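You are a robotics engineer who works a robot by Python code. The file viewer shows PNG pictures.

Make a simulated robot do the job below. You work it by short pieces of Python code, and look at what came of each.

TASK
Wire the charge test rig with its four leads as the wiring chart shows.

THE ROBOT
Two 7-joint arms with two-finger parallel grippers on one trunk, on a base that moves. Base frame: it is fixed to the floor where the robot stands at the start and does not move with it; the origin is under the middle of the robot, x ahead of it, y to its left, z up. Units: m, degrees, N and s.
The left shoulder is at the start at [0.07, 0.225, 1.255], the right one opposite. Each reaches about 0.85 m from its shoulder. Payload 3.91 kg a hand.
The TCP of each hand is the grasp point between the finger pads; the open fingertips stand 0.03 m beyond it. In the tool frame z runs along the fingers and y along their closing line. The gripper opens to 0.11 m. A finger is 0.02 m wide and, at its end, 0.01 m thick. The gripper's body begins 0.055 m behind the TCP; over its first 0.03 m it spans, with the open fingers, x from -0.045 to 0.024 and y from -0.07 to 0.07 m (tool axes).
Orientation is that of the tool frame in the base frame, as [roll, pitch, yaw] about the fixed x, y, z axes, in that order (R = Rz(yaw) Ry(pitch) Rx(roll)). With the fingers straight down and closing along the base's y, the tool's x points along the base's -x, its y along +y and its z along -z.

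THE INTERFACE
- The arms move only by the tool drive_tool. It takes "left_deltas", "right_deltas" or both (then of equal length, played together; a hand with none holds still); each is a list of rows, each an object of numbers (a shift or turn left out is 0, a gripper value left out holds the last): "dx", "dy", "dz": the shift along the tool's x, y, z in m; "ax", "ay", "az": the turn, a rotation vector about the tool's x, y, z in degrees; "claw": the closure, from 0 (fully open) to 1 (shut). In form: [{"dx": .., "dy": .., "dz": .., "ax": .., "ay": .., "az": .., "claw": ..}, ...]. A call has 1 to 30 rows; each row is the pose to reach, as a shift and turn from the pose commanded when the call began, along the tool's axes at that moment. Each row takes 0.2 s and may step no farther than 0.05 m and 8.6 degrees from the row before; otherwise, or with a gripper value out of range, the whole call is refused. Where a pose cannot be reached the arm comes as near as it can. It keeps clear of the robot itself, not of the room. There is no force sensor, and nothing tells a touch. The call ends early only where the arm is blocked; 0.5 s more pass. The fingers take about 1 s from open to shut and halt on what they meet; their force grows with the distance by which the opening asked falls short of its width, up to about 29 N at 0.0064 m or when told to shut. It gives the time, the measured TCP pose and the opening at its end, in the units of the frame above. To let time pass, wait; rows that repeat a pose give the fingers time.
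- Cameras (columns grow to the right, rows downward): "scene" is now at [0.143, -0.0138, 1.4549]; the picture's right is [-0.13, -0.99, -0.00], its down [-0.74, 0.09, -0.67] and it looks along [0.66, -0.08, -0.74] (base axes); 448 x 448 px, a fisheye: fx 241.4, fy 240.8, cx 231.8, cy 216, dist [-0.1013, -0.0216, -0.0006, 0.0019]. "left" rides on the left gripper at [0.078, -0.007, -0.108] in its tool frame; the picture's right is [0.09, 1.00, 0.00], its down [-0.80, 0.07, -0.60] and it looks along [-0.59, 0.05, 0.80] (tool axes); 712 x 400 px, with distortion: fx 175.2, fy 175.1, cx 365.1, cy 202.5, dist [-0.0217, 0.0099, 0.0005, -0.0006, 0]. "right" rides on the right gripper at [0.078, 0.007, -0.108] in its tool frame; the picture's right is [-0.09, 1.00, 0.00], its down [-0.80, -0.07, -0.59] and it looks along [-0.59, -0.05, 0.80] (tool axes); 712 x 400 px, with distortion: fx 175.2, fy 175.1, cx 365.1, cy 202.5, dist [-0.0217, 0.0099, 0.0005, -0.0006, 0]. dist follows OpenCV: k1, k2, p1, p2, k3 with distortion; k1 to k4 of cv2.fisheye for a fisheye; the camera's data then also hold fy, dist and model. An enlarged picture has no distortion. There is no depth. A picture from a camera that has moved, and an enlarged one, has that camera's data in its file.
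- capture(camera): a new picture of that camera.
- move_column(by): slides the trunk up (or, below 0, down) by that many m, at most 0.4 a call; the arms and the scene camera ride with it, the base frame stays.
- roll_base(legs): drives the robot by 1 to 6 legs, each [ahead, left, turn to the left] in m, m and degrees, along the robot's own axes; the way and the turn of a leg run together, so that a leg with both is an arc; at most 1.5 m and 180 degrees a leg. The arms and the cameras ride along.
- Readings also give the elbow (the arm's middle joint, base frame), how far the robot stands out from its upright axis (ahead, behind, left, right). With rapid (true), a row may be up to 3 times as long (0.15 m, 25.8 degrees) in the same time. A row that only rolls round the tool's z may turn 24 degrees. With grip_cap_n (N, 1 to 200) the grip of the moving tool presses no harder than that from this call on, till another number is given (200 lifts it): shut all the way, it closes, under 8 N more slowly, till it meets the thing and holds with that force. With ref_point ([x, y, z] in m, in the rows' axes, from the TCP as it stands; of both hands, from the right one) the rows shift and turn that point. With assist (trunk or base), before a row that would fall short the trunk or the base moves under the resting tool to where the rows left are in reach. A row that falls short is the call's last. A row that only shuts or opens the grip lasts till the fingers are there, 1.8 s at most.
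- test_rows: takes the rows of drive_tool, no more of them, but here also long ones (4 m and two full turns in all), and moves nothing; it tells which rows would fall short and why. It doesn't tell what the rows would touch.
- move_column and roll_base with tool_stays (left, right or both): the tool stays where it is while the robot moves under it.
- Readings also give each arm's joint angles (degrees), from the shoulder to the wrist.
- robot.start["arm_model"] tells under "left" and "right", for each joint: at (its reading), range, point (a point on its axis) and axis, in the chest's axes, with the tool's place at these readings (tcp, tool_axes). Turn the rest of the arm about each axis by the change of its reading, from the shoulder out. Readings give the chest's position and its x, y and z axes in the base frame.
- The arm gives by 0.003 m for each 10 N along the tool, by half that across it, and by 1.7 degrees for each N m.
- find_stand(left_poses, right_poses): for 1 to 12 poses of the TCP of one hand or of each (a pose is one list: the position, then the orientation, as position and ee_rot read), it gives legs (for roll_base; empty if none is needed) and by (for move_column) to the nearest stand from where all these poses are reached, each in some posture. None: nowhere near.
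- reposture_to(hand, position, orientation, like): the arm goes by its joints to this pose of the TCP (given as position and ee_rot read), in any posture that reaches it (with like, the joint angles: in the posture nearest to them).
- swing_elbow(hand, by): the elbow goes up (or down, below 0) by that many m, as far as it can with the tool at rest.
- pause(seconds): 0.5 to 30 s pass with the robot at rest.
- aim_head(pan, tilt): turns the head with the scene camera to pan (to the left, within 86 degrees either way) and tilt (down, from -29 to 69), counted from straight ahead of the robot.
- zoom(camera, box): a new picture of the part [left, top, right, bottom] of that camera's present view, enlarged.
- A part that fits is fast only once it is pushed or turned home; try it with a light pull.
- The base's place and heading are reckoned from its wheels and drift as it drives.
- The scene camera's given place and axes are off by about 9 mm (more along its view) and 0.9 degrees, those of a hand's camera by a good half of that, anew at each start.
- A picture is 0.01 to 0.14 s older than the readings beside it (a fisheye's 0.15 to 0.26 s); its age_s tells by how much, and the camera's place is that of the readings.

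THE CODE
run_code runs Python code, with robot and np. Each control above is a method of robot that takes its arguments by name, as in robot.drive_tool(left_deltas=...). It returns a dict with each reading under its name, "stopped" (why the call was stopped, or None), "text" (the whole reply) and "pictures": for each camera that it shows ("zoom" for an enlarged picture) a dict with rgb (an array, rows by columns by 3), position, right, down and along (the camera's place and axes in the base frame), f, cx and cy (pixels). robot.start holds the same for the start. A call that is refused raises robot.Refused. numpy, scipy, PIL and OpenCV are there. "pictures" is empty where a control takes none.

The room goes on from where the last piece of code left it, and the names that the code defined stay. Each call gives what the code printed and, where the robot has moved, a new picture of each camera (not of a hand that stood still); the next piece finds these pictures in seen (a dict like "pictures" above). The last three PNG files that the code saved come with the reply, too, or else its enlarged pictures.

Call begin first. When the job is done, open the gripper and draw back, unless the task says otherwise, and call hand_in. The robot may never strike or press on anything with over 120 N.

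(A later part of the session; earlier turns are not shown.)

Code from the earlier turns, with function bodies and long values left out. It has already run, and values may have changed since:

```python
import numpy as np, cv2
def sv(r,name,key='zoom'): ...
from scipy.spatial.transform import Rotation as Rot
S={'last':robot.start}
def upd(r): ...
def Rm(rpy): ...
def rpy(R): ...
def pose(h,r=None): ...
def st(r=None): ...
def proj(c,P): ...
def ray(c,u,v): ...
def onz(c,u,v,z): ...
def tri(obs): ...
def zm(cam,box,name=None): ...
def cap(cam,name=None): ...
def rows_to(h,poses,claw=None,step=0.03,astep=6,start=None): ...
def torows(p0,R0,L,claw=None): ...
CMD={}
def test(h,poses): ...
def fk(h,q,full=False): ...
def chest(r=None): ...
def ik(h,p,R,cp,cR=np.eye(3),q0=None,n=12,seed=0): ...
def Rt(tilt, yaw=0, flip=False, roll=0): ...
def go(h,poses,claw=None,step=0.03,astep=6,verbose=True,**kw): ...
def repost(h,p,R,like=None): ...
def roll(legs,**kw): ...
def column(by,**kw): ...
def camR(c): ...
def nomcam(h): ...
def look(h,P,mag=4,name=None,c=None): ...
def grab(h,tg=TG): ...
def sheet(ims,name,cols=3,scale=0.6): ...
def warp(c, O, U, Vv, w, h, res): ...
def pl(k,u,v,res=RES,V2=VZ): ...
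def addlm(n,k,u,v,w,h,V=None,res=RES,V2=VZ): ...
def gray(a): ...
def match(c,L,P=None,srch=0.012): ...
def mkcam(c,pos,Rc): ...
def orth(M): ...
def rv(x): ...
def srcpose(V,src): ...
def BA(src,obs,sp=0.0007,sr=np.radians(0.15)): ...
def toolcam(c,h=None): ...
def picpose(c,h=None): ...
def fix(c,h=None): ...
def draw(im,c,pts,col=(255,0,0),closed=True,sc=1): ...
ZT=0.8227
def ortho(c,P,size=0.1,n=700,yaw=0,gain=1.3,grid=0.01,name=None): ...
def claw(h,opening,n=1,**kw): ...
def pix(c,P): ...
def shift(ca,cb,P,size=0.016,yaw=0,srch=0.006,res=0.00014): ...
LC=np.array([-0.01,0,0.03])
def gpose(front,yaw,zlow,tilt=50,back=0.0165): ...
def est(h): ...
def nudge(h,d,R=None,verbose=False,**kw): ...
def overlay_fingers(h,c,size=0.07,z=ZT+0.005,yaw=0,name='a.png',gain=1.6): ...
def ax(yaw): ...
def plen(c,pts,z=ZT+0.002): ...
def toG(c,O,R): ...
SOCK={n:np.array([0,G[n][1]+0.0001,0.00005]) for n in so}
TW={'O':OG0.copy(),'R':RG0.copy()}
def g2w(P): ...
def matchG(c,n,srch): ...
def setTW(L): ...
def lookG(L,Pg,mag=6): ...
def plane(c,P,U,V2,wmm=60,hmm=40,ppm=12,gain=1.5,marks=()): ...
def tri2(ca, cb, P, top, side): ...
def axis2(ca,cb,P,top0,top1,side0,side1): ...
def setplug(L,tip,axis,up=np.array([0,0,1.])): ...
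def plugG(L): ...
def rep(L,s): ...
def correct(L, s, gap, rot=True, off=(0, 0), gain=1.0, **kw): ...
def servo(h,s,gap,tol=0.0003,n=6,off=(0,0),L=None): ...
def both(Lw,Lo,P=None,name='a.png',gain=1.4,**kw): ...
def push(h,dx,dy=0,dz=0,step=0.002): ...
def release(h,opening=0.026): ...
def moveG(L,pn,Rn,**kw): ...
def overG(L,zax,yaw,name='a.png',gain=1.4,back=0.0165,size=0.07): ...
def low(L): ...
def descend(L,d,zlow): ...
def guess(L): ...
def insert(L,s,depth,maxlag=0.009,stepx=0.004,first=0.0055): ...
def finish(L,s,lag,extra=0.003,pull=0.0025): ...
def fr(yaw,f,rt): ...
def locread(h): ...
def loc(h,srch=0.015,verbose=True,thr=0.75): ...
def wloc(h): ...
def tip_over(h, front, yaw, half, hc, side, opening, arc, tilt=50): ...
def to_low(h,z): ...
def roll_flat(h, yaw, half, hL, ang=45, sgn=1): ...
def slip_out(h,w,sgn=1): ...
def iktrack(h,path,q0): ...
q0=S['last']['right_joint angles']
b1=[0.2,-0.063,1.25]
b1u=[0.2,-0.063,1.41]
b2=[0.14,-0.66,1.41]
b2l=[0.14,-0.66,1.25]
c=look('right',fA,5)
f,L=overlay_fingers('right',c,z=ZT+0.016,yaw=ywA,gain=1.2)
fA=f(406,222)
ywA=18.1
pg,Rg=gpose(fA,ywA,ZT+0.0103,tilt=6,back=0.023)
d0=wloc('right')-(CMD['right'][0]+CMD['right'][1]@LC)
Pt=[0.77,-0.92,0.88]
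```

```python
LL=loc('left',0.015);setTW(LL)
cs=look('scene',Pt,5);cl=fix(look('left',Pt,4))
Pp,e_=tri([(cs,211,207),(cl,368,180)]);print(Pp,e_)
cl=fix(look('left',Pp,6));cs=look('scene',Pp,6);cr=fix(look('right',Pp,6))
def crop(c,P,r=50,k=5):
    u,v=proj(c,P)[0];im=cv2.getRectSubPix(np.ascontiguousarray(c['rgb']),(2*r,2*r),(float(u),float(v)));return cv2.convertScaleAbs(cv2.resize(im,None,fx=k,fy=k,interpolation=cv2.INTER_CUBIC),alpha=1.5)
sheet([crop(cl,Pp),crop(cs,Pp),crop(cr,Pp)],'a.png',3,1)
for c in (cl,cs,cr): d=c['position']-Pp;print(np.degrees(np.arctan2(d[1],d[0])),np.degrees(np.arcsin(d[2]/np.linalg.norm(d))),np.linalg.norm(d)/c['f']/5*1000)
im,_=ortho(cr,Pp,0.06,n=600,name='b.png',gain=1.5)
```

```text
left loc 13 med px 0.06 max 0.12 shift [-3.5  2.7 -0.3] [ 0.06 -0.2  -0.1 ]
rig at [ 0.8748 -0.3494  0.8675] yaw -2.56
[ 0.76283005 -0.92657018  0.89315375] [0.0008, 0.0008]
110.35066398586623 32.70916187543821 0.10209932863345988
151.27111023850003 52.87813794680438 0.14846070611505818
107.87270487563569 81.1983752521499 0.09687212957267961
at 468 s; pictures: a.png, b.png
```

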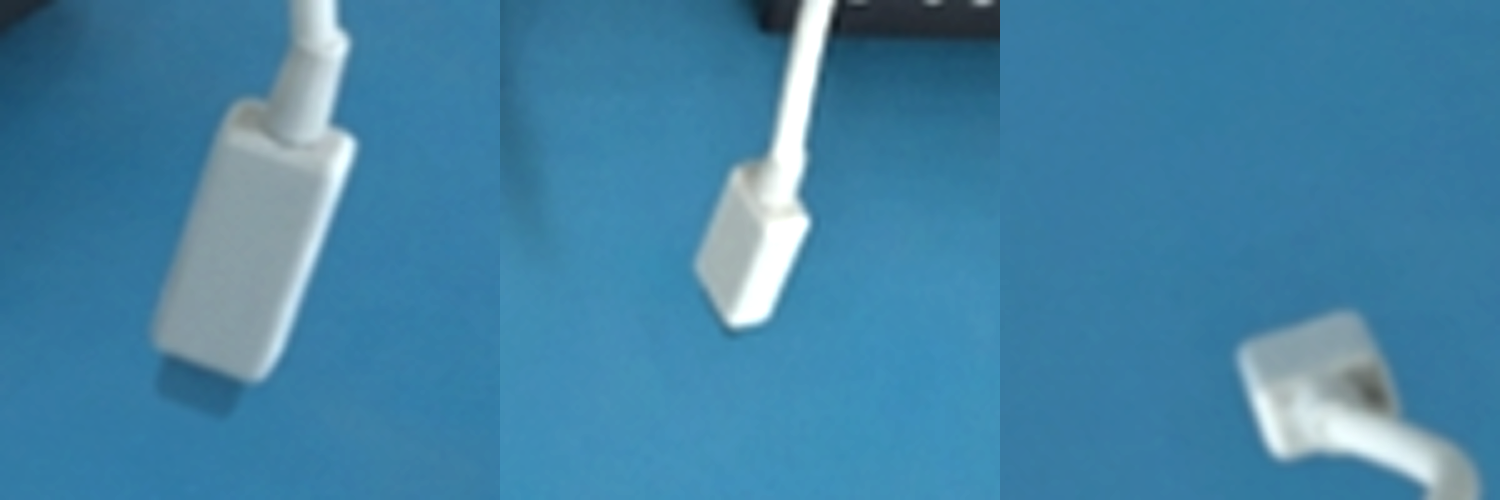

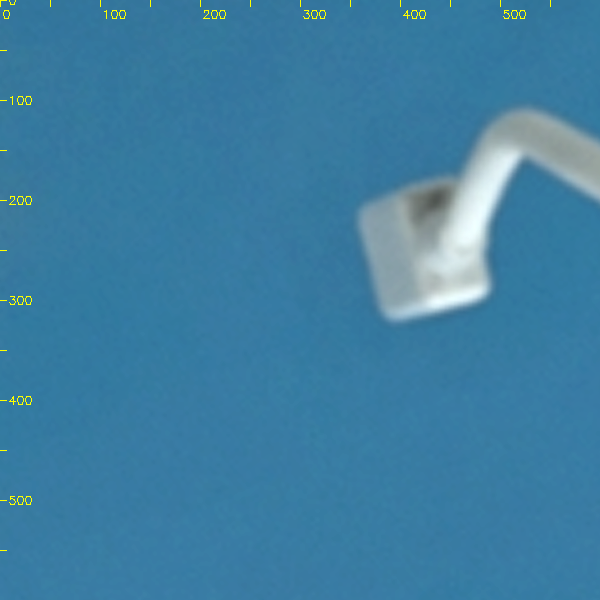

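```python
def plugframe(axis,top):
    axis=np.array(axis,float);axis/=np.linalg.norm(axis);y=np.cross(top,axis);y/=np.linalg.norm(y);return np.stack([axis,y,np.cross(axis,y)],1)
RREL=Rt(50,0,True)   # tool in the plug's frame
def airgrasp(front,Rp,back=0.018,depth=0.006):
    R=Rp@RREL;L=np.array(front)+Rp@np.array([-back,0,-depth]);return L-R@LC,R
def slerp(p0,R0,p1,R1,n):
    v=Rot.from_matrix(R0.T@R1).as_rotvec();return [(p0+(p1-p0)*k/n,R0@rv(v*k/n)) for k in range(n+1)]
for cpos in ([0.15,-0.665,1.33],[0.2,-0.72,1.33]):
  for t in (103,125):
    p0,R0=airgrasp([0.72,-0.82,0.91],plugframe([0,0,-1],ax(t)))
    p1,R1=g2w(SOCK['IN']+[-0.085,0,0.03]),TW['R']@Rt(50,0,True)
    print(cpos,t);iktrack('left',[(p,R,cpos) for p,R in slerp(p0,R0,p1,R1,4)]+[(g2w(SOCK['IN']+[-0.03,0,0.02]),R1,cpos)],[70,30,-100,80,-30,0,60])
```

```text
[0.15, -0.665, 1.33] 103
[ 0.72 -0.8   0.94] err 0.0 margin 29.0 [ 66.   6. -86.  57. -44.   1.  55.]
[ 0.73 -0.81  0.93] err 0.0 margin 16.3 [ 69.  -7. -86.  43. -53. -10.  27.]
[ 0.74 -0.82  0.92] err 0.0 margin 7.0 [ 63. -16. -73.  33. -50. -36. -14.]
[ 0.75 -0.83  0.91] err 0.0 margin 5.0 [ 54. -18. -71.  36. -24. -54. -62.]
[ 0.77 -0.84  0.9 ] err 0.0 margin 1.6 [ 52. -21. -87.  30.  -2. -49. -93.]
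[ 0.82 -0.84  0.89] err 3.01 margin 0.0 [ 54. -23. -84.  20.  -2. -38. -96.]
[0.15, -0.665, 1.33] 125
[ 0.71 -0.8   0.94] err 0.0 margin 32.0 [ 58.   9. -79.  70. -39. -24.  69.]
[ 0.72 -0.81  0.93] err 0.0 margin 20.6 [ 59.  -2. -75.  55. -48. -33.  34.]
[ 0.74 -0.82  0.92] err 0.0 margin 11.4 [ 52. -12. -63.  46. -35. -54. -20.]
[ 0.75 -0.83  0.91] err 0.0 margin 6.3 [ 52. -17. -74.  39. -18. -56. -59.]
[ 0.77 -0.84  0.9 ] err 0.0 margin 1.6 [ 52. -21. -87.  30.  -2. -49. -93.]
[ 0.82 -0.84  0.89] err 3.01 margin 0.0 [ 54. -23. -84.  20.  -2. -38. -96.]
[0.2, -0.72, 1.33] 103
[ 0.72 -0.8   0.94] err 0.0 margin 39.8 [ 61.  21. -83.  79. -44.  -6.  57.]
[ 0.73 -0.81  0.93] err 0.0 margin 31.1 [ 67.  11. -88.  71. -53. -16.  36.]
[ 0.74 -0.82  0.92] err 0.0 margin 25.1 [ 64.   2. -84.  64. -57. -36.   7.]
[ 0.75 -0.83  0.91] err 0.0 margin 22.0 [ 55.  -1. -81.  63. -41. -58. -36.]
[ 0.77 -0.84  0.9 ] err 0.0 margin 21.9 [ 50.  -1. -92.  63.  -1. -62. -88.]
[ 0.82 -0.84  0.89] err 0.0 margin 14.2 [ 51.  -9. -88.  45.  -2. -52. -92.]
[0.2, -0.72, 1.33] 125
[ 0.71 -0.8   0.94] err 0.0 margin 44.3 [ 51.  22. -75.  89. -40. -30.  69.]
[ 0.72 -0.81  0.93] err 0.0 margin 33.5 [ 56.  12. -77.  78. -50. -37.  43.]
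[ 0.74 -0.82  0.92] err 0.0 margin 26.7 [ 50.   4. -70.  70. -49. -56.  -0.]
[ 0.75 -0.83  0.91] err 0.0 margin 23.2 [ 52.   0. -81.  66. -33. -62. -37.]
[ 0.77 -0.84  0.9 ] err 0.0 margin 21.1 [ 55.  -2. -97.  63. -12. -62. -75.]
[ 0.82 -0.84  0.89] err 0.0 margin 14.2 [ 51.  -9. -88.  45.  -2. -52. -92.]
at 468 s; pictures: none, as the robot has not moved
```

```python
claw('left',0.036)
go('left',([0.64,-0.48,1.17],Rt(60,-45,True)))
Rair=plugframe([0,0,-1],ax(108))@RREL
repost('left',[0.66,-0.50,1.17],Rair,like=[75,65,-85,110,-45,0,50])
go('right',[([0.68,-0.77,1.37],Rt(10,95,True,roll=-15))],step=0.005)
r=roll([[0.05,-0.06,0]])
column(-0.075)
upd(robot.pause(seconds=15))
Pt=[0.72,-0.85,0.92]
look('scene',Pt,5,'a.png');look('left',Pt,4,'b.png')
```

```text
left opening 0.0356 None
left at [ 0.6415 -0.4798  1.1693] [-179.7, -59.9, -44.9] err mm [ 1.5  0.2 -0.7] deg [ 0.2 -0.   0.4] open 0.0356 q [-3.3, 35.8, 10.7, 122.0, -64.6, -16.4, -128.9] t 471.0
left [0.6612, -0.499, 1.171] [-179.8, 39.8, 108.1] [71.1, 64.5, -72.1, 106.3, -58.5, 13.0, 60.8] None elbow [0.3623, -0.1801, 1.3662]
right at [ 0.6785 -0.7723  1.3703] [164.7, -9.9, 97.6] err mm [-1.5 -2.3  0.3] deg [ 0.3 -0.  -0. ] open 0.0078 q [135.0, 32.5, -112.1, 96.5, -70.8, 30.0, -119.2] t 484.8
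left [0.7154, -0.5669, 1.1697] [-179.7, 39.6, 108.0] 0.0356 [71.0, 64.3, -72.2, 106.2, -58.4, 12.9, 60.8]
right [0.7335, -0.8393, 1.3686] [165.0, -10.0, 97.3] 0.0078 [135.0, 32.3, -112.2, 96.1, -71.0, 30.2, -119.4]
base [0.1986, -0.7256, -0.8] chest [0.2089, -0.7303, 1.4106] t 486.5 stopped None
left [0.7113, -0.5641, 1.0955] [-180.0, 39.9, 107.9] 0.0356 [70.9, 64.3, -72.0, 106.2, -58.4, 12.8, 60.8]
right [0.7293, -0.8349, 1.2967] [164.7, -9.6, 97.4] 0.0078 [135.0, 32.1, -111.9, 95.9, -71.3, 30.1, -119.6]
base [0.1982, -0.7253, -0.7] chest [0.2036, -0.7244, 1.3358] t 488.1 stopped None
at 504 s; pictures: scene, right, left, a.png, b.png
```

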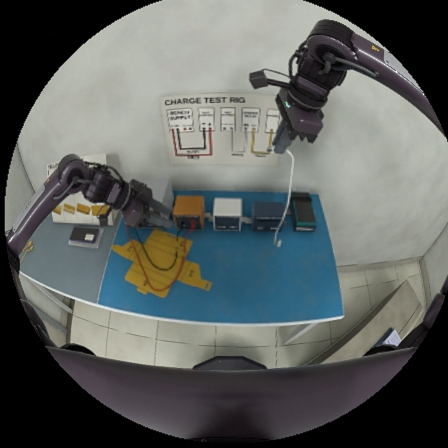

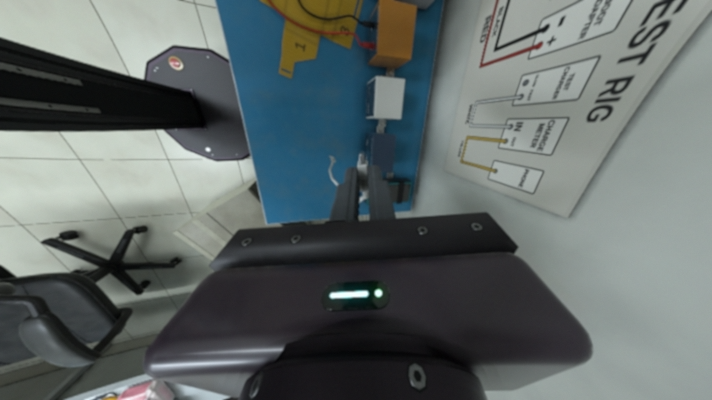

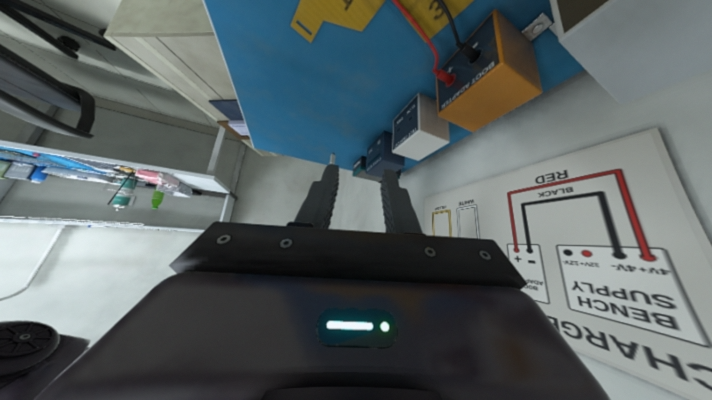

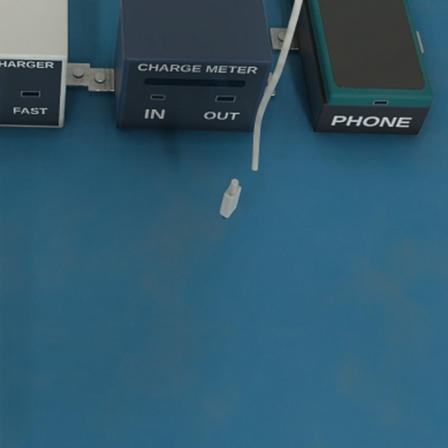

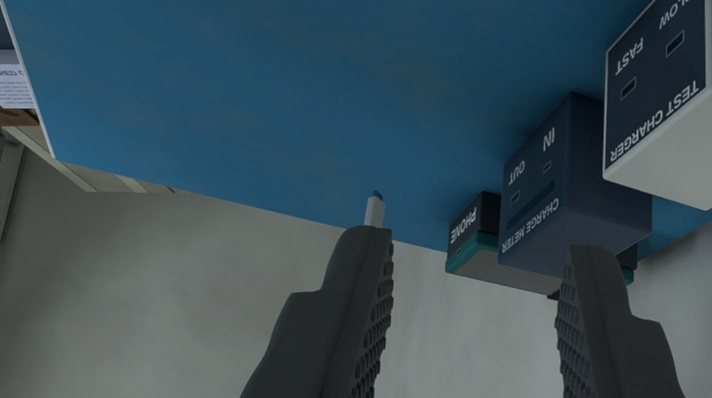

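```python
Rp=plugframe([0,0,-1],ax(106))
pa,Ra=airgrasp([0.722,-0.86,0.907],Rp)
go('left',[(pa+0.12*ax(106)+[0,0,0.05],Ra),(pa+0.06*ax(106),Ra)],step=0.015)
print(S['last']['left_elbow'],S['last']['chest position'])
for i in range(3):
    upd(robot.pause(seconds=20))
    a=look('left',Pt,4);b=look('left',Pt,4);df=np.abs(cv2.GaussianBlur(a['rgb'].astype(float).mean(2)-b['rgb'].astype(float).mean(2),(0,0),2)).max();print(df)
    if df<8: break
cl=fix(look('left',Pt,4,'a.png'));cs=look('scene',Pt,6,'b.png');cr=fix(look('right',Pt,6,'c.png'))
```

```text
left at [ 0.7003 -0.7826  0.9422] [-179.9, 39.7, 105.8] err mm [ 0.6 -0.4  0.6] deg [ 0.3  0.2 -0.3] open 0.0356 q [58.4, 28.9, -82.7, 88.4, -41.7, -9.8, 58.9] t 510.5
[0.5043, -0.3759, 1.1969] [0.2038, -0.726, 1.3364]
4.247004386854076
at 531 s; pictures: scene, left, a.png, b.png, c.png
```

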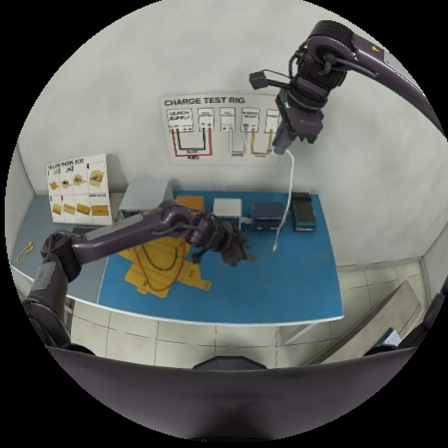

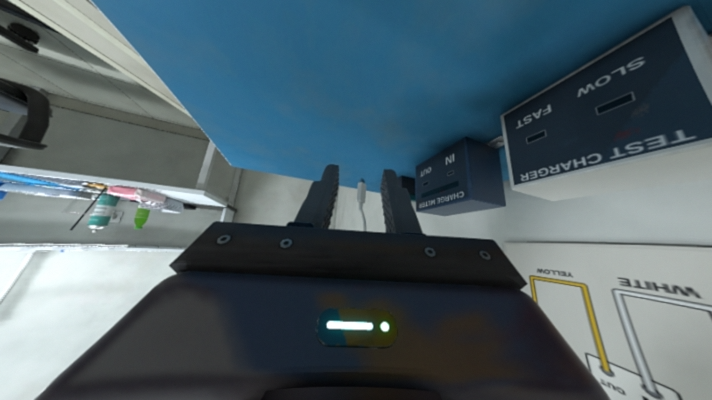

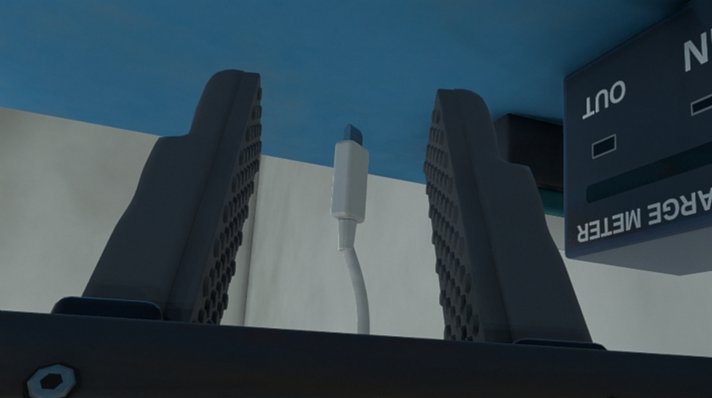

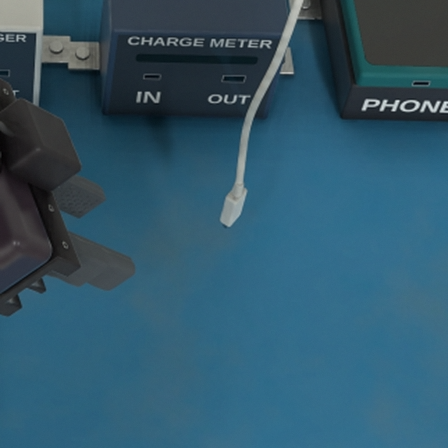

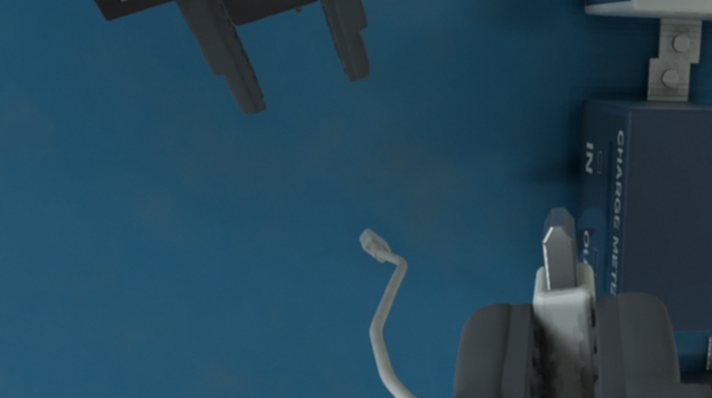

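```python
Pp,e_=tri([(cl,350,180),(cr,374,243)]);print(Pp,e_,tri([(cl,350,180),(cs,233,207)]))
cl=fix(look('left',Pp,6));cr=fix(look('right',Pp,6));cs=look('scene',Pp,6)
a,_=ortho(cr,Pp,0.05,n=500,gain=1.8)
sheet([crop(cl,Pp,100,2.5),a,crop(cs,Pp)],'a.png',3,1)
for c in (cl,cr,cs): d=c['position']-Pp;print(np.degrees(np.arctan2(d[1],d[0])),np.degrees(np.arcsin(d[2]/np.linalg.norm(d))))
```

```text
[ 0.72943188 -0.87328086  0.90912997] [0.0002, 0.0002] (array([ 0.72721525, -0.86470016,  0.91202413]), [0.0003, 0.0003])
107.50161949476167 16.982278567757845
108.9173633882716 79.63086958505137
159.53344903760544 56.327064995643696
at 531 s; pictures: a.png
```

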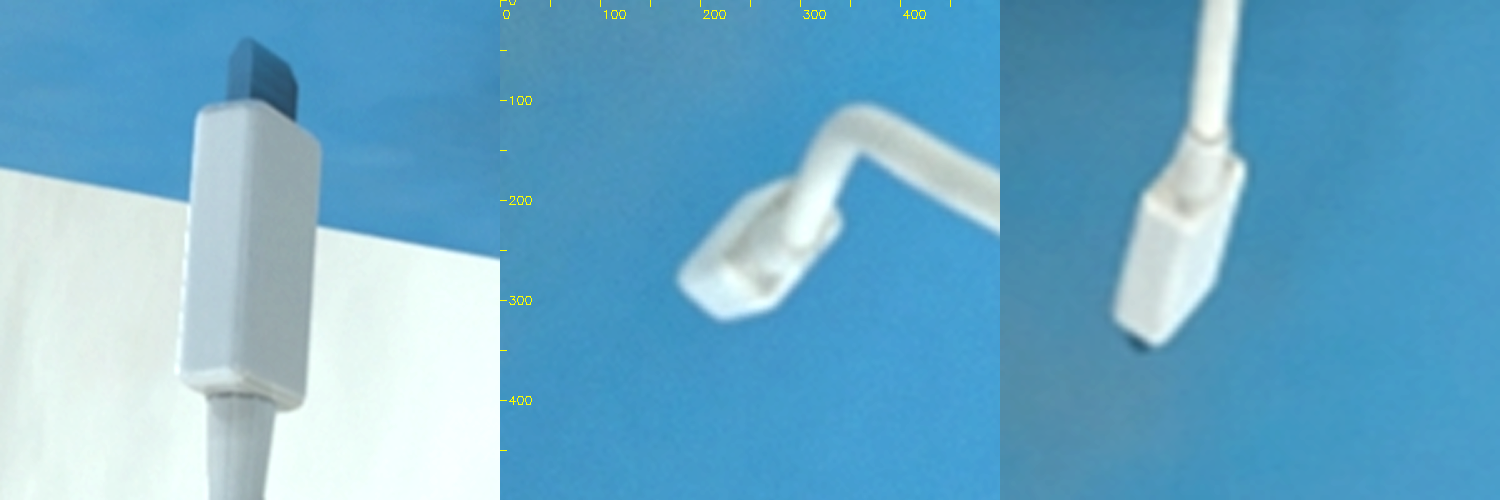

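```python
ims=[]
for i in range(6):
    upd(robot.pause(seconds=3));c=fix(look('left',Pp,6));ims.append(crop(c,Pp,100,1.5))
sheet(ims,'a.png',6,0.8)
```

```text
at 549 s; pictures: scene, a.png
```

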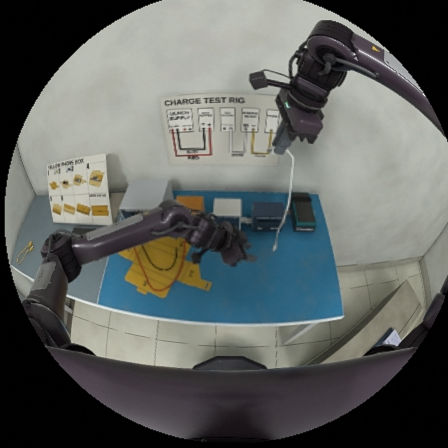

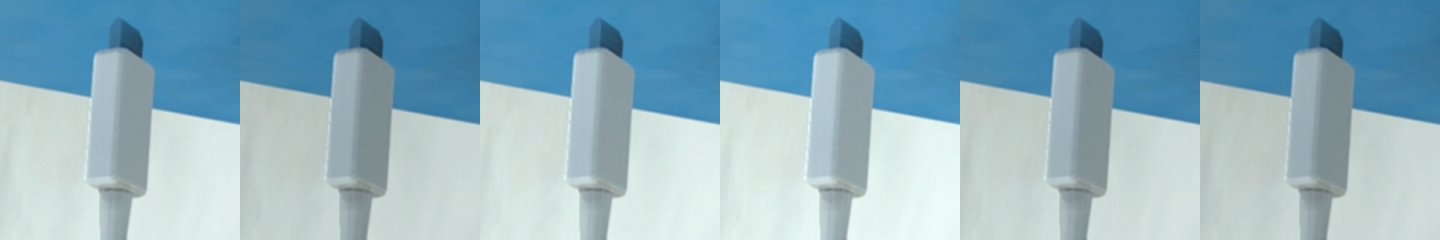

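```python
cp,cR=chest();q=np.array(S['last']['left_joint angles'])
iktrack('left',[(*airgrasp([0.728,-0.868,0.897],plugframe([0,0,-1],ax(t))),cp) for t in (106,125,145,165,185,200,215)],q)
iktrack('left',[(*airgrasp([0.728,-0.868,0.897],plugframe([0,0,-1],ax(t))),cp) for t in (95,85,75,65)],q)
```

```text
[ 0.72 -0.85  0.93] err 0.0 margin 36.5 [ 58.  13. -81.  72. -42. -10.  56.]
[ 0.72 -0.85  0.93] err 0.0 margin 36.3 [ 45.  13. -70.  80. -38. -33.  60.]
[ 0.71 -0.86  0.93] err 0.0 margin 33.2 [ 40.  10. -70.  83. -25. -52.  66.]
[ 0.71 -0.86  0.93] err 0.0 margin 27.2 [ 39.   4. -75.  80.  -9. -67.  72.]
[ 0.71 -0.87  0.93] err 0.0 margin 18.4 [ 41.  -5. -79.  71.   2. -79.  82.]
[ 0.71 -0.88  0.93] err 0.0 margin 10.4 [ 42. -13. -80.  61.   3. -87.  92.]
[ 0.71 -0.88  0.93] err 0.0 margin 0.9 [ 44. -22. -77.  46.   2. -91. 103.]
[ 0.73 -0.85  0.93] err 0.0 margin 33.5 [ 62.  11. -84.  64. -46.   1.  48.]
[ 0.73 -0.85  0.93] err 0.0 margin 29.1 [ 67.   6. -91.  55. -48.  14.  41.]
[ 0.73 -0.85  0.93] err 0.0 margin 22.2 [  72.   -1. -101.   44.  -49.   29.   35.]
[ 0.74 -0.85  0.93] err 0.0 margin 13.8 [  77.   -9. -120.   34.  -39.   49.   39.]
at 549 s; pictures: none, as the robot has not moved
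```

```python
cl1=fix(look('left',Pp,6));P1=[0.728,-0.868,0.897]
pa,Ra=airgrasp(P1,plugframe([0,0,-1],ax(139)))
go('left',(pa+0.05*ax(139),Ra),step=0.01,astep=4);upd(robot.pause(seconds=1))
cl2=fix(look('left',Pp,6))
def vplane(c,P,t,**kw): return plane(c,P,ax(t+90),[0,0,-1],wmm=40,hmm=56,**kw)
Pm=np.array([0.728,-0.868,0.91])
sheet([vplane(cl1,Pm,106),vplane(cl2,Pm,139)],'a.png',2,1)
```

```text
left at [ 0.6741 -0.8226  0.9319] [-179.9, 39.7, 139.1] err mm [-0.4 -1.1  0.3] deg [0.1 0.3 0. ] open 0.0356 q [49.1, 22.3, -82.6, 96.2, -30.2, -46.1, 81.2] t 551.5
at 553 s; pictures: scene, left, a.png
```

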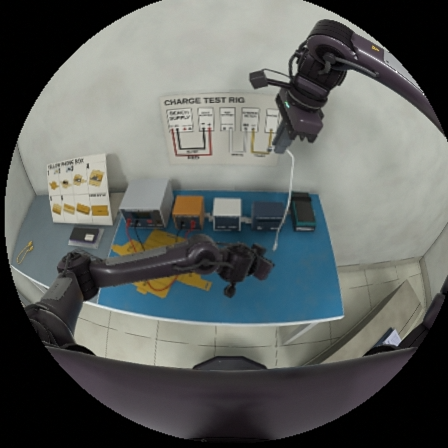

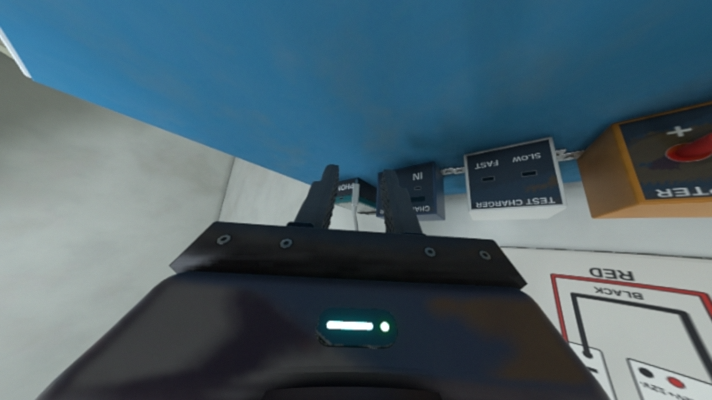

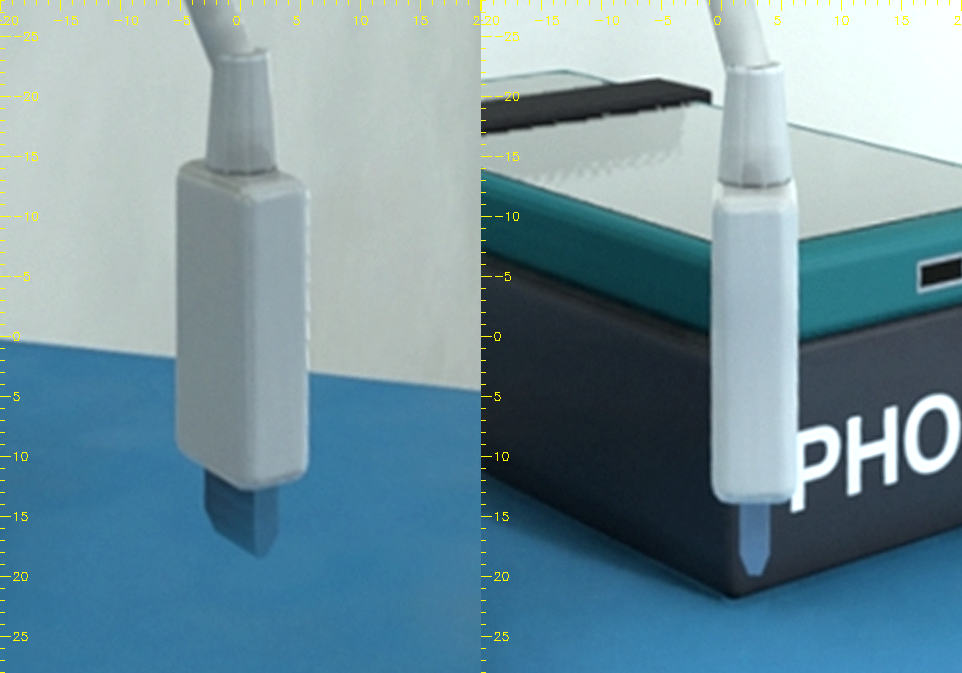

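```python
def vpt(P,t,u,v): return np.array(P)+ax(t+90)*u/1000+np.array([0,0,-v/1000])
Fc,e_=tri([pix(cl1,vpt(Pm,106,0.1,11.0)),pix(cl2,vpt(Pm,139,2.8,12.0))]);print(Fc,e_)
def air(t,back=0.0,F=None,**kw):
    p,R=airgrasp(Fc if F is None else F,plugframe([0,0,-1],ax(t)),**kw);return (p+back*ax(t),R)
go('left',[air(140,0.025),air(140)],step=0.006)
claw('left',0.012);claw('left',0,grip_cap_n=6)
go('left',[air(t) for t in (150,160,170,180,190)],step=0.005,astep=3)
c=fix(look('left',Pp,5));a=vplane(c,Pm,190)
claw('left',0.014);claw('left',0.036)
go('left',air(190,0.035),step=0.005);upd(robot.pause(seconds=8))
c=fix(look('left',Pp,6));b=vplane(c,Pm,190)
sheet([a,b],'a.png',2,1)
```

```text
[ 0.7294633  -0.87304156  0.89677698] [0.0003, 0.0003]
left at [ 0.7143 -0.8601  0.9326] [-180.0, 39.5, 139.6] err mm [ 0.9 -0.5  1.3] deg [ 0.3  0.4 -0.4] open 0.0356 q [51.5, 13.1, -81.2, 83.8, -31.6, -43.2, 80.6] t 555.0
left opening 0.0116 None
left opening 0.0061 None
left at [ 0.7082 -0.8775  0.9327] [179.7, 39.7, -170.4] err mm [-0.6 -0.8  1.4] deg [ 0.2  0.3 -0.2] open 0.006 q [44.1, -6.6, -78.5, 69.0, -14.6, -82.7, 100.6] t 561.5
left opening 0.0144 None
left opening 0.0364 None
left at [ 0.6733 -0.8846  0.9319] [179.8, 40.0, -170.3] err mm [-1.1 -1.8  0.6] deg [ 0.2  0.  -0.2] open 0.0364 q [42.4, -6.0, -81.7, 73.9, -12.9, -86.6, 102.3] t 569.9
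at 578 s; pictures: scene, left, a.png
```

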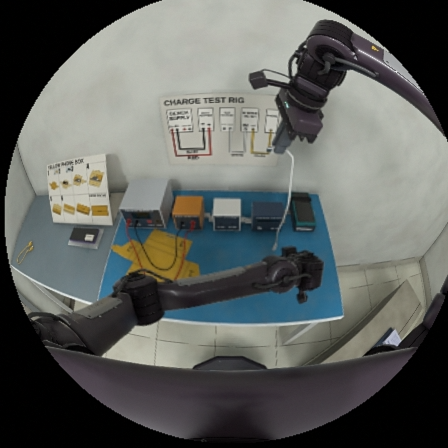

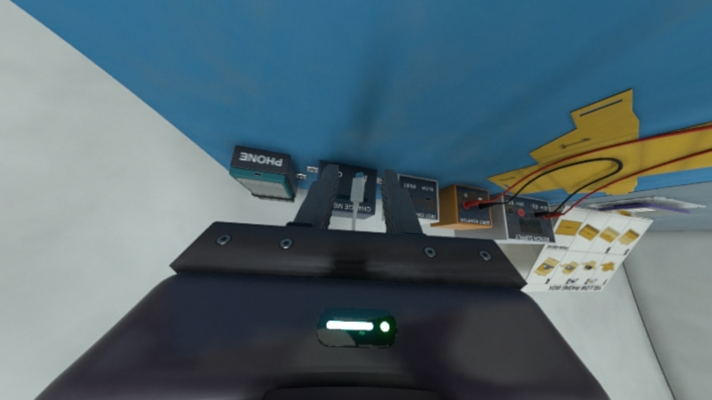

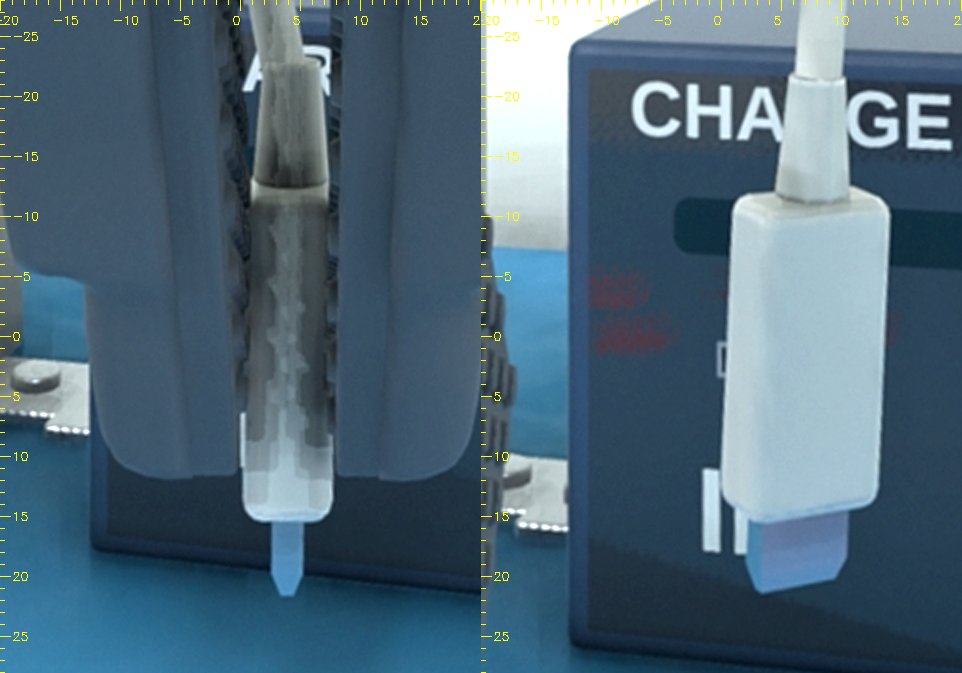

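```python
ims=[]
for i in range(12):
    upd(robot.pause(seconds=0.7 if i<7 else 6));c=fix(look('left',Pp,6));ims.append(cv2.resize(vplane(c,Pm,190),None,fx=0.45,fy=0.45))
sheet(ims,'a.png',6,1)
```

```text
at 613 s; pictures: scene, a.png
```

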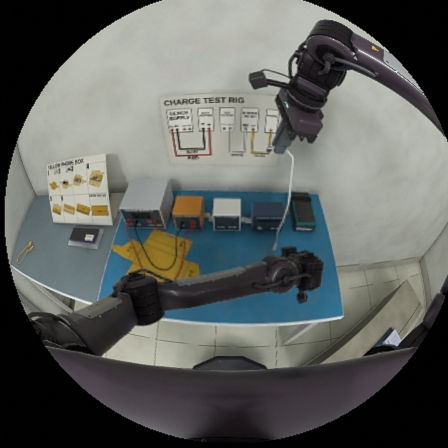

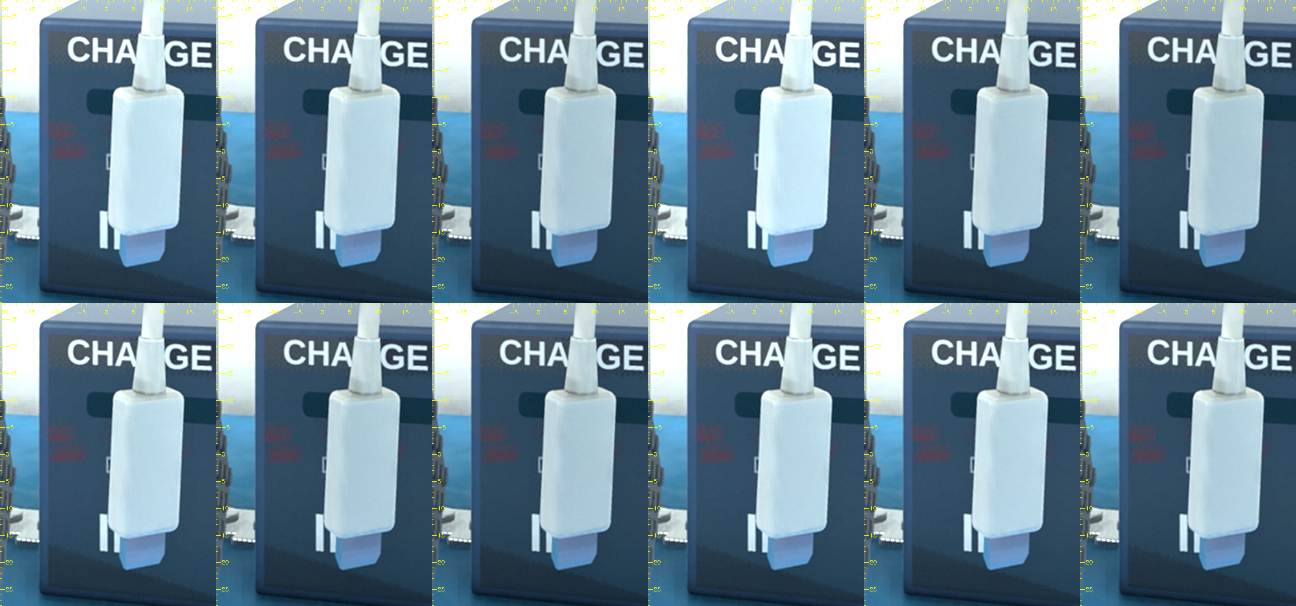

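```python
go('left',[air(190,0.05),air(170,0.05),air(150,0.05)],step=0.01,astep=4)
p,R=CMD.get('right') or pose('right')
piv=np.array([Fc[0],Fc[1],p[2]])
Ps=[(piv+Rm([0,0,-a])@(p-piv),Rm([0,0,-a])@R) for a in (10,20,30,40,50,60,70)]
test('right',Ps)
go('right',Ps,step=0.004,astep=2.5)
upd(robot.pause(seconds=25))
ims=[]
for i in range(3):
    upd(robot.pause(seconds=2));cl1=fix(look('left',Pp,6));ims.append(vplane(cl1,Pm,150))
sheet(ims,'a.png',3,1)
```

```text
left at [ 0.6677 -0.8368  0.9338] [180.0, 39.9, 150.0] err mm [-0.3  0.8  2.5] deg [0.1 0.1 0. ] open 0.0364 q [48.5, 17.2, -84.3, 95.2, -28.2, -57.1, 89.9] t 615.8
every row is in reach
right at [ 0.7616 -0.8626  1.2953] [164.7, -9.7, 27.4] err mm [-2.2  0.2  0.9] deg [-0.   0.1 -0. ] open 0.0078 q [141.6, 13.2, -128.1, 85.4, -74.4, 33.1, -54.8] t 622.3
at 653 s; pictures: scene, right, left, a.png
```

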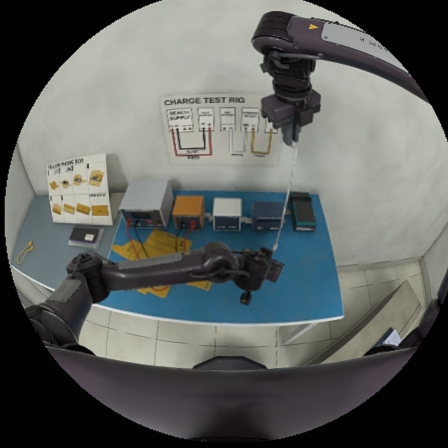

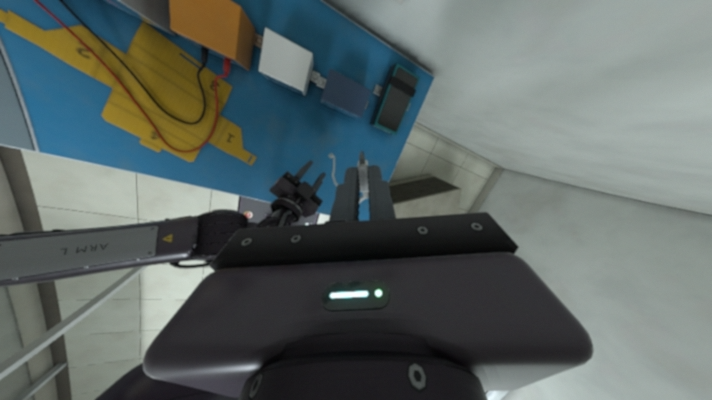

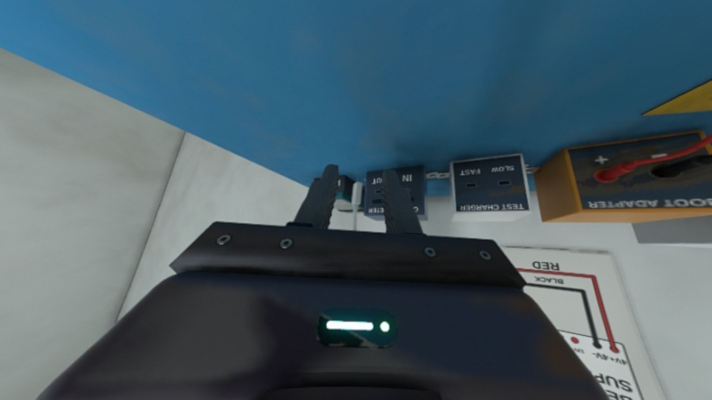

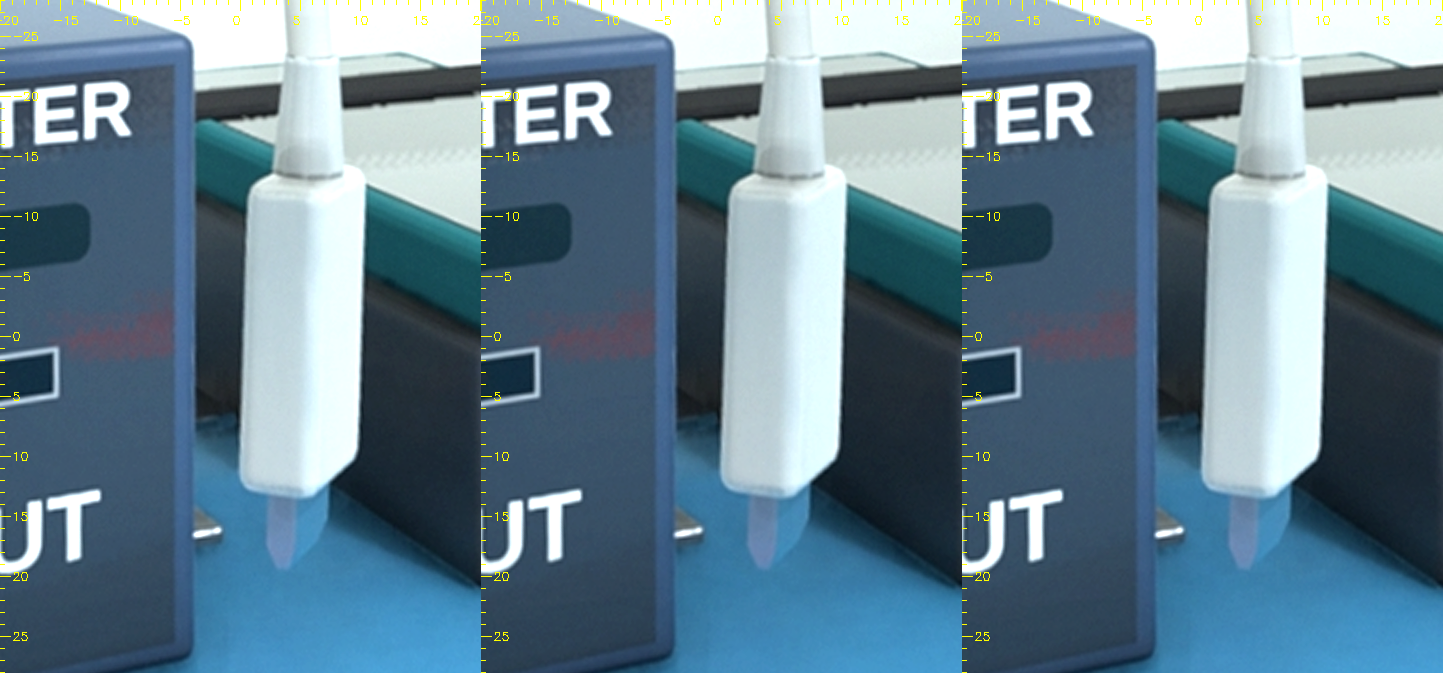

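```python
go('left',[air(140,0.10),([0.62,-0.60,1.05],Rair),([0.64,-0.50,1.17],Rair)],step=0.02)
repost('left',[0.66,-0.48,1.15],Rt(60,-30,True),like=[80,70,-95,115,-15,-25,-90])
go('left',([0.68,-0.60,0.97],Rt(72,-55,True)))
p,R=CMD['right']
go('right',(p+[0,0,-0.0665],R),step=0.003);upd(robot.pause(seconds=1))
Pt=[0.73,-0.875,0.84]
a=look('left',Pt,6)['rgb']
go('right',[(p+0.02*ax(205)+[0,0,-0.072],R),(p+0.06*ax(205)+[0,0,-0.09],R),(p+0.11*ax(205)+[0,0,-0.125],R)],step=0.004);upd(robot.pause(seconds=1))
b=look('left',Pt,5)['rgb'];sheet([a,b],'a.png',2,1)
```

```text
left at [ 0.6417 -0.5002  1.1726] [-180.0, 40.2, 108.0] err mm [ 1.7 -0.2  2.6] deg [-0.2 -0.1 -0. ] open 0.0364 q [74.8, 82.8, -64.2, 120.1, -64.6, 24.7, 64.2] t 659.0
left [0.6601, -0.48, 1.1493] [-180.0, -60.1, -30.1] [56.6, 102.7, -74.1, 138.1, -12.6, -8.9, -94.0] None elbow [0.2372, -0.2069, 1.3626]
left at [ 0.6791 -0.5994  0.9722] [179.3, -71.9, -54.5] err mm [-0.9  0.6  2.2] deg [-0.   0.2 -0.2] open 0.0364 q [40.6, 66.3, -87.1, 106.2, 10.2, 12.1, -125.7] t 664.6
right at [ 0.7622 -0.8613  1.2289] [164.7, -9.6, 27.4] err mm [-1.6  1.5  1. ] deg [-0.1  0.2 -0. ] open 0.0078 q [135.5, 15.7, -128.0, 90.8, -69.9, 25.0, -49.2] t 670.1
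right at [ 0.6633 -0.9085  1.17  ] [164.7, -9.6, 27.4] err mm [-0.8  0.8  0.6] deg [-0.1  0.2 -0. ] open 0.0078 q [138.3, 31.6, -128.9, 119.5, -68.5, 12.8, -37.6] t 678.7
at 680 s; pictures: scene, right, left, a.png
```

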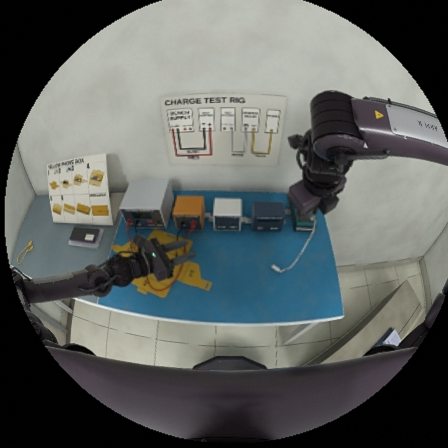

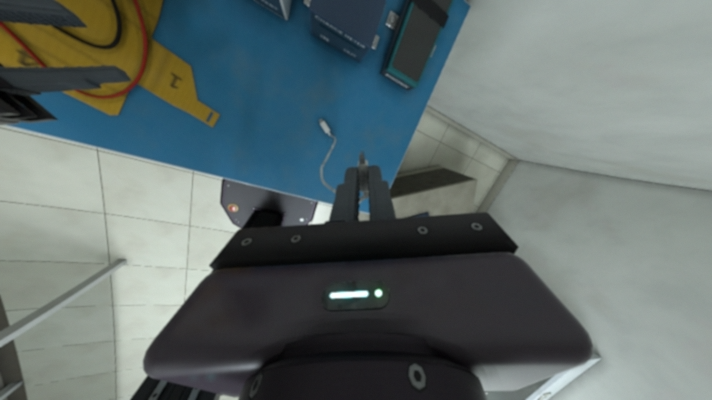

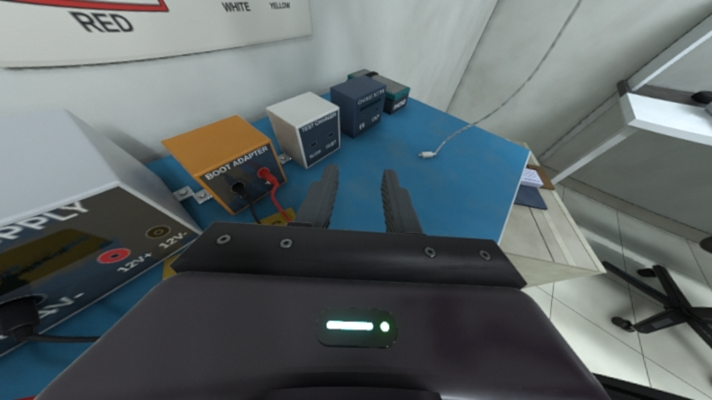

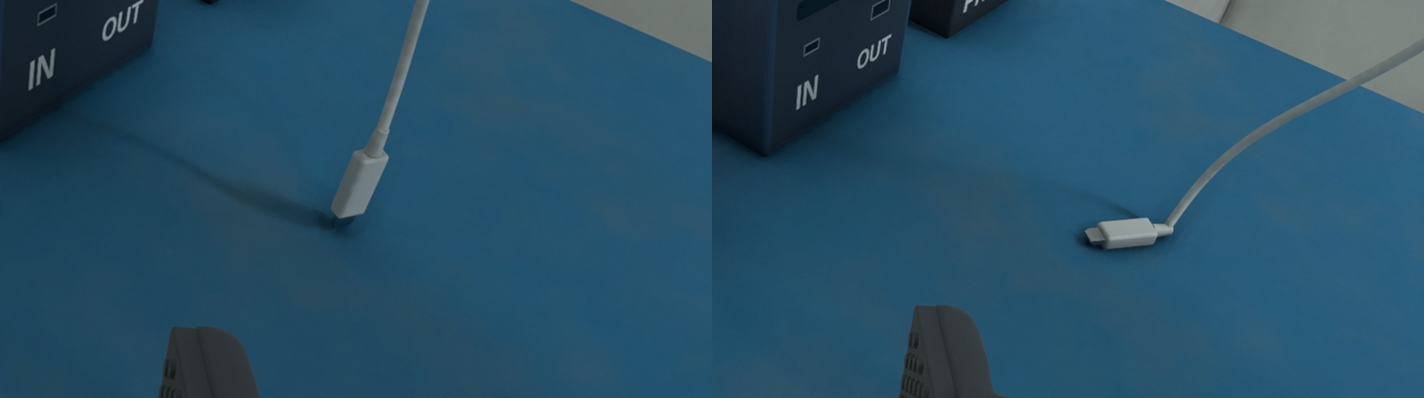

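```python
go('left',([0.68,-0.52,1.02],Rt(76,-65,True)))
go('right',[([0.64,-0.87,1.09],Rt(8,20,True,roll=0))],step=0.008,astep=2)
column(-0.08)
go('right',[([0.66,-0.80,0.94],Rt(6,15,True,roll=20)),([0.72,-0.78,0.90],Rt(6,10,True,roll=48))],step=0.008,astep=3)
go('left',([0.70,-0.58,0.895],Rt(80,-75,True)))
# plug's lower right edge in the tool frame, from the grip
R6=Rt(6,0,True);edgeT=LC+R6.T@np.array([0.01,-0.0045,-0.0103])
p,R=est('right');print('edge',p+R@edgeT)
Pe=p+R@edgeT
LL=loc('left',0.012);setTW(LL)
look('left',Pe,4,'a.png');look('right',Pe,4,'b.png')
```

```text
left at [ 0.6782 -0.5195  1.0197] [179.5, -76.0, -64.5] err mm [-1.8  0.5 -0.3] deg [-0.1  0.1  0. ] open 0.0364 q [44.6, 76.5, -84.3, 101.9, 4.5, 35.9, -123.5] t 680.9
right at [ 0.6381 -0.8686  1.0916] [179.6, -7.9, 20.1] err mm [-1.9  1.4  1.6] deg [-0.4 -0.   0. ] open 0.0078 q [123.7, 36.2, -126.2, 119.6, -60.1, 9.0, -31.2] t 683.8
left [0.68, -0.5191, 0.9395] [179.9, -76.0, -64.7] 0.0364 [44.4, 76.4, -84.3, 101.6, 4.7, 36.1, -123.6]
right [0.6375, -0.8683, 1.0112] [179.6, -8.0, 20.1] 0.0078 [123.7, 36.1, -126.5, 119.5, -59.8, 8.9, -31.3]
base [0.1982, -0.7253, -0.7] chest [0.2015, -0.7251, 1.2573] t 685.4 stopped None
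right at [ 0.7201 -0.7803  0.9012] [-131.5, -3.8, 5.5] err mm [ 0.1 -0.3  1.2] deg [ 0.3  0.2 -0. ] open 0.0078 q [85.9, 38.4, -117.5, 85.5, -21.3, 31.0, -39.4] t 690.3
left at [ 0.7005 -0.5814  0.8948] [-179.1, -80.0, -76.0] err mm [ 0.5 -1.4 -0.2] deg [ 0.  -0.2 -0.1] open 0.0364 q [46.1, 59.5, -86.3, 86.2, 0.7, 45.1, -129.4] t 692.1
edge [ 0.71755517 -0.75287103  0.87095204]
left loc 14 med px 0.19 max 0.37 shift [ 1.1  1.  -0.6] [ 0.02 -0.02  0.09]
rig at [ 0.8739 -0.3509  0.8681] yaw -2.52
at 692 s; pictures: scene, right, left, a.png, b.png
```

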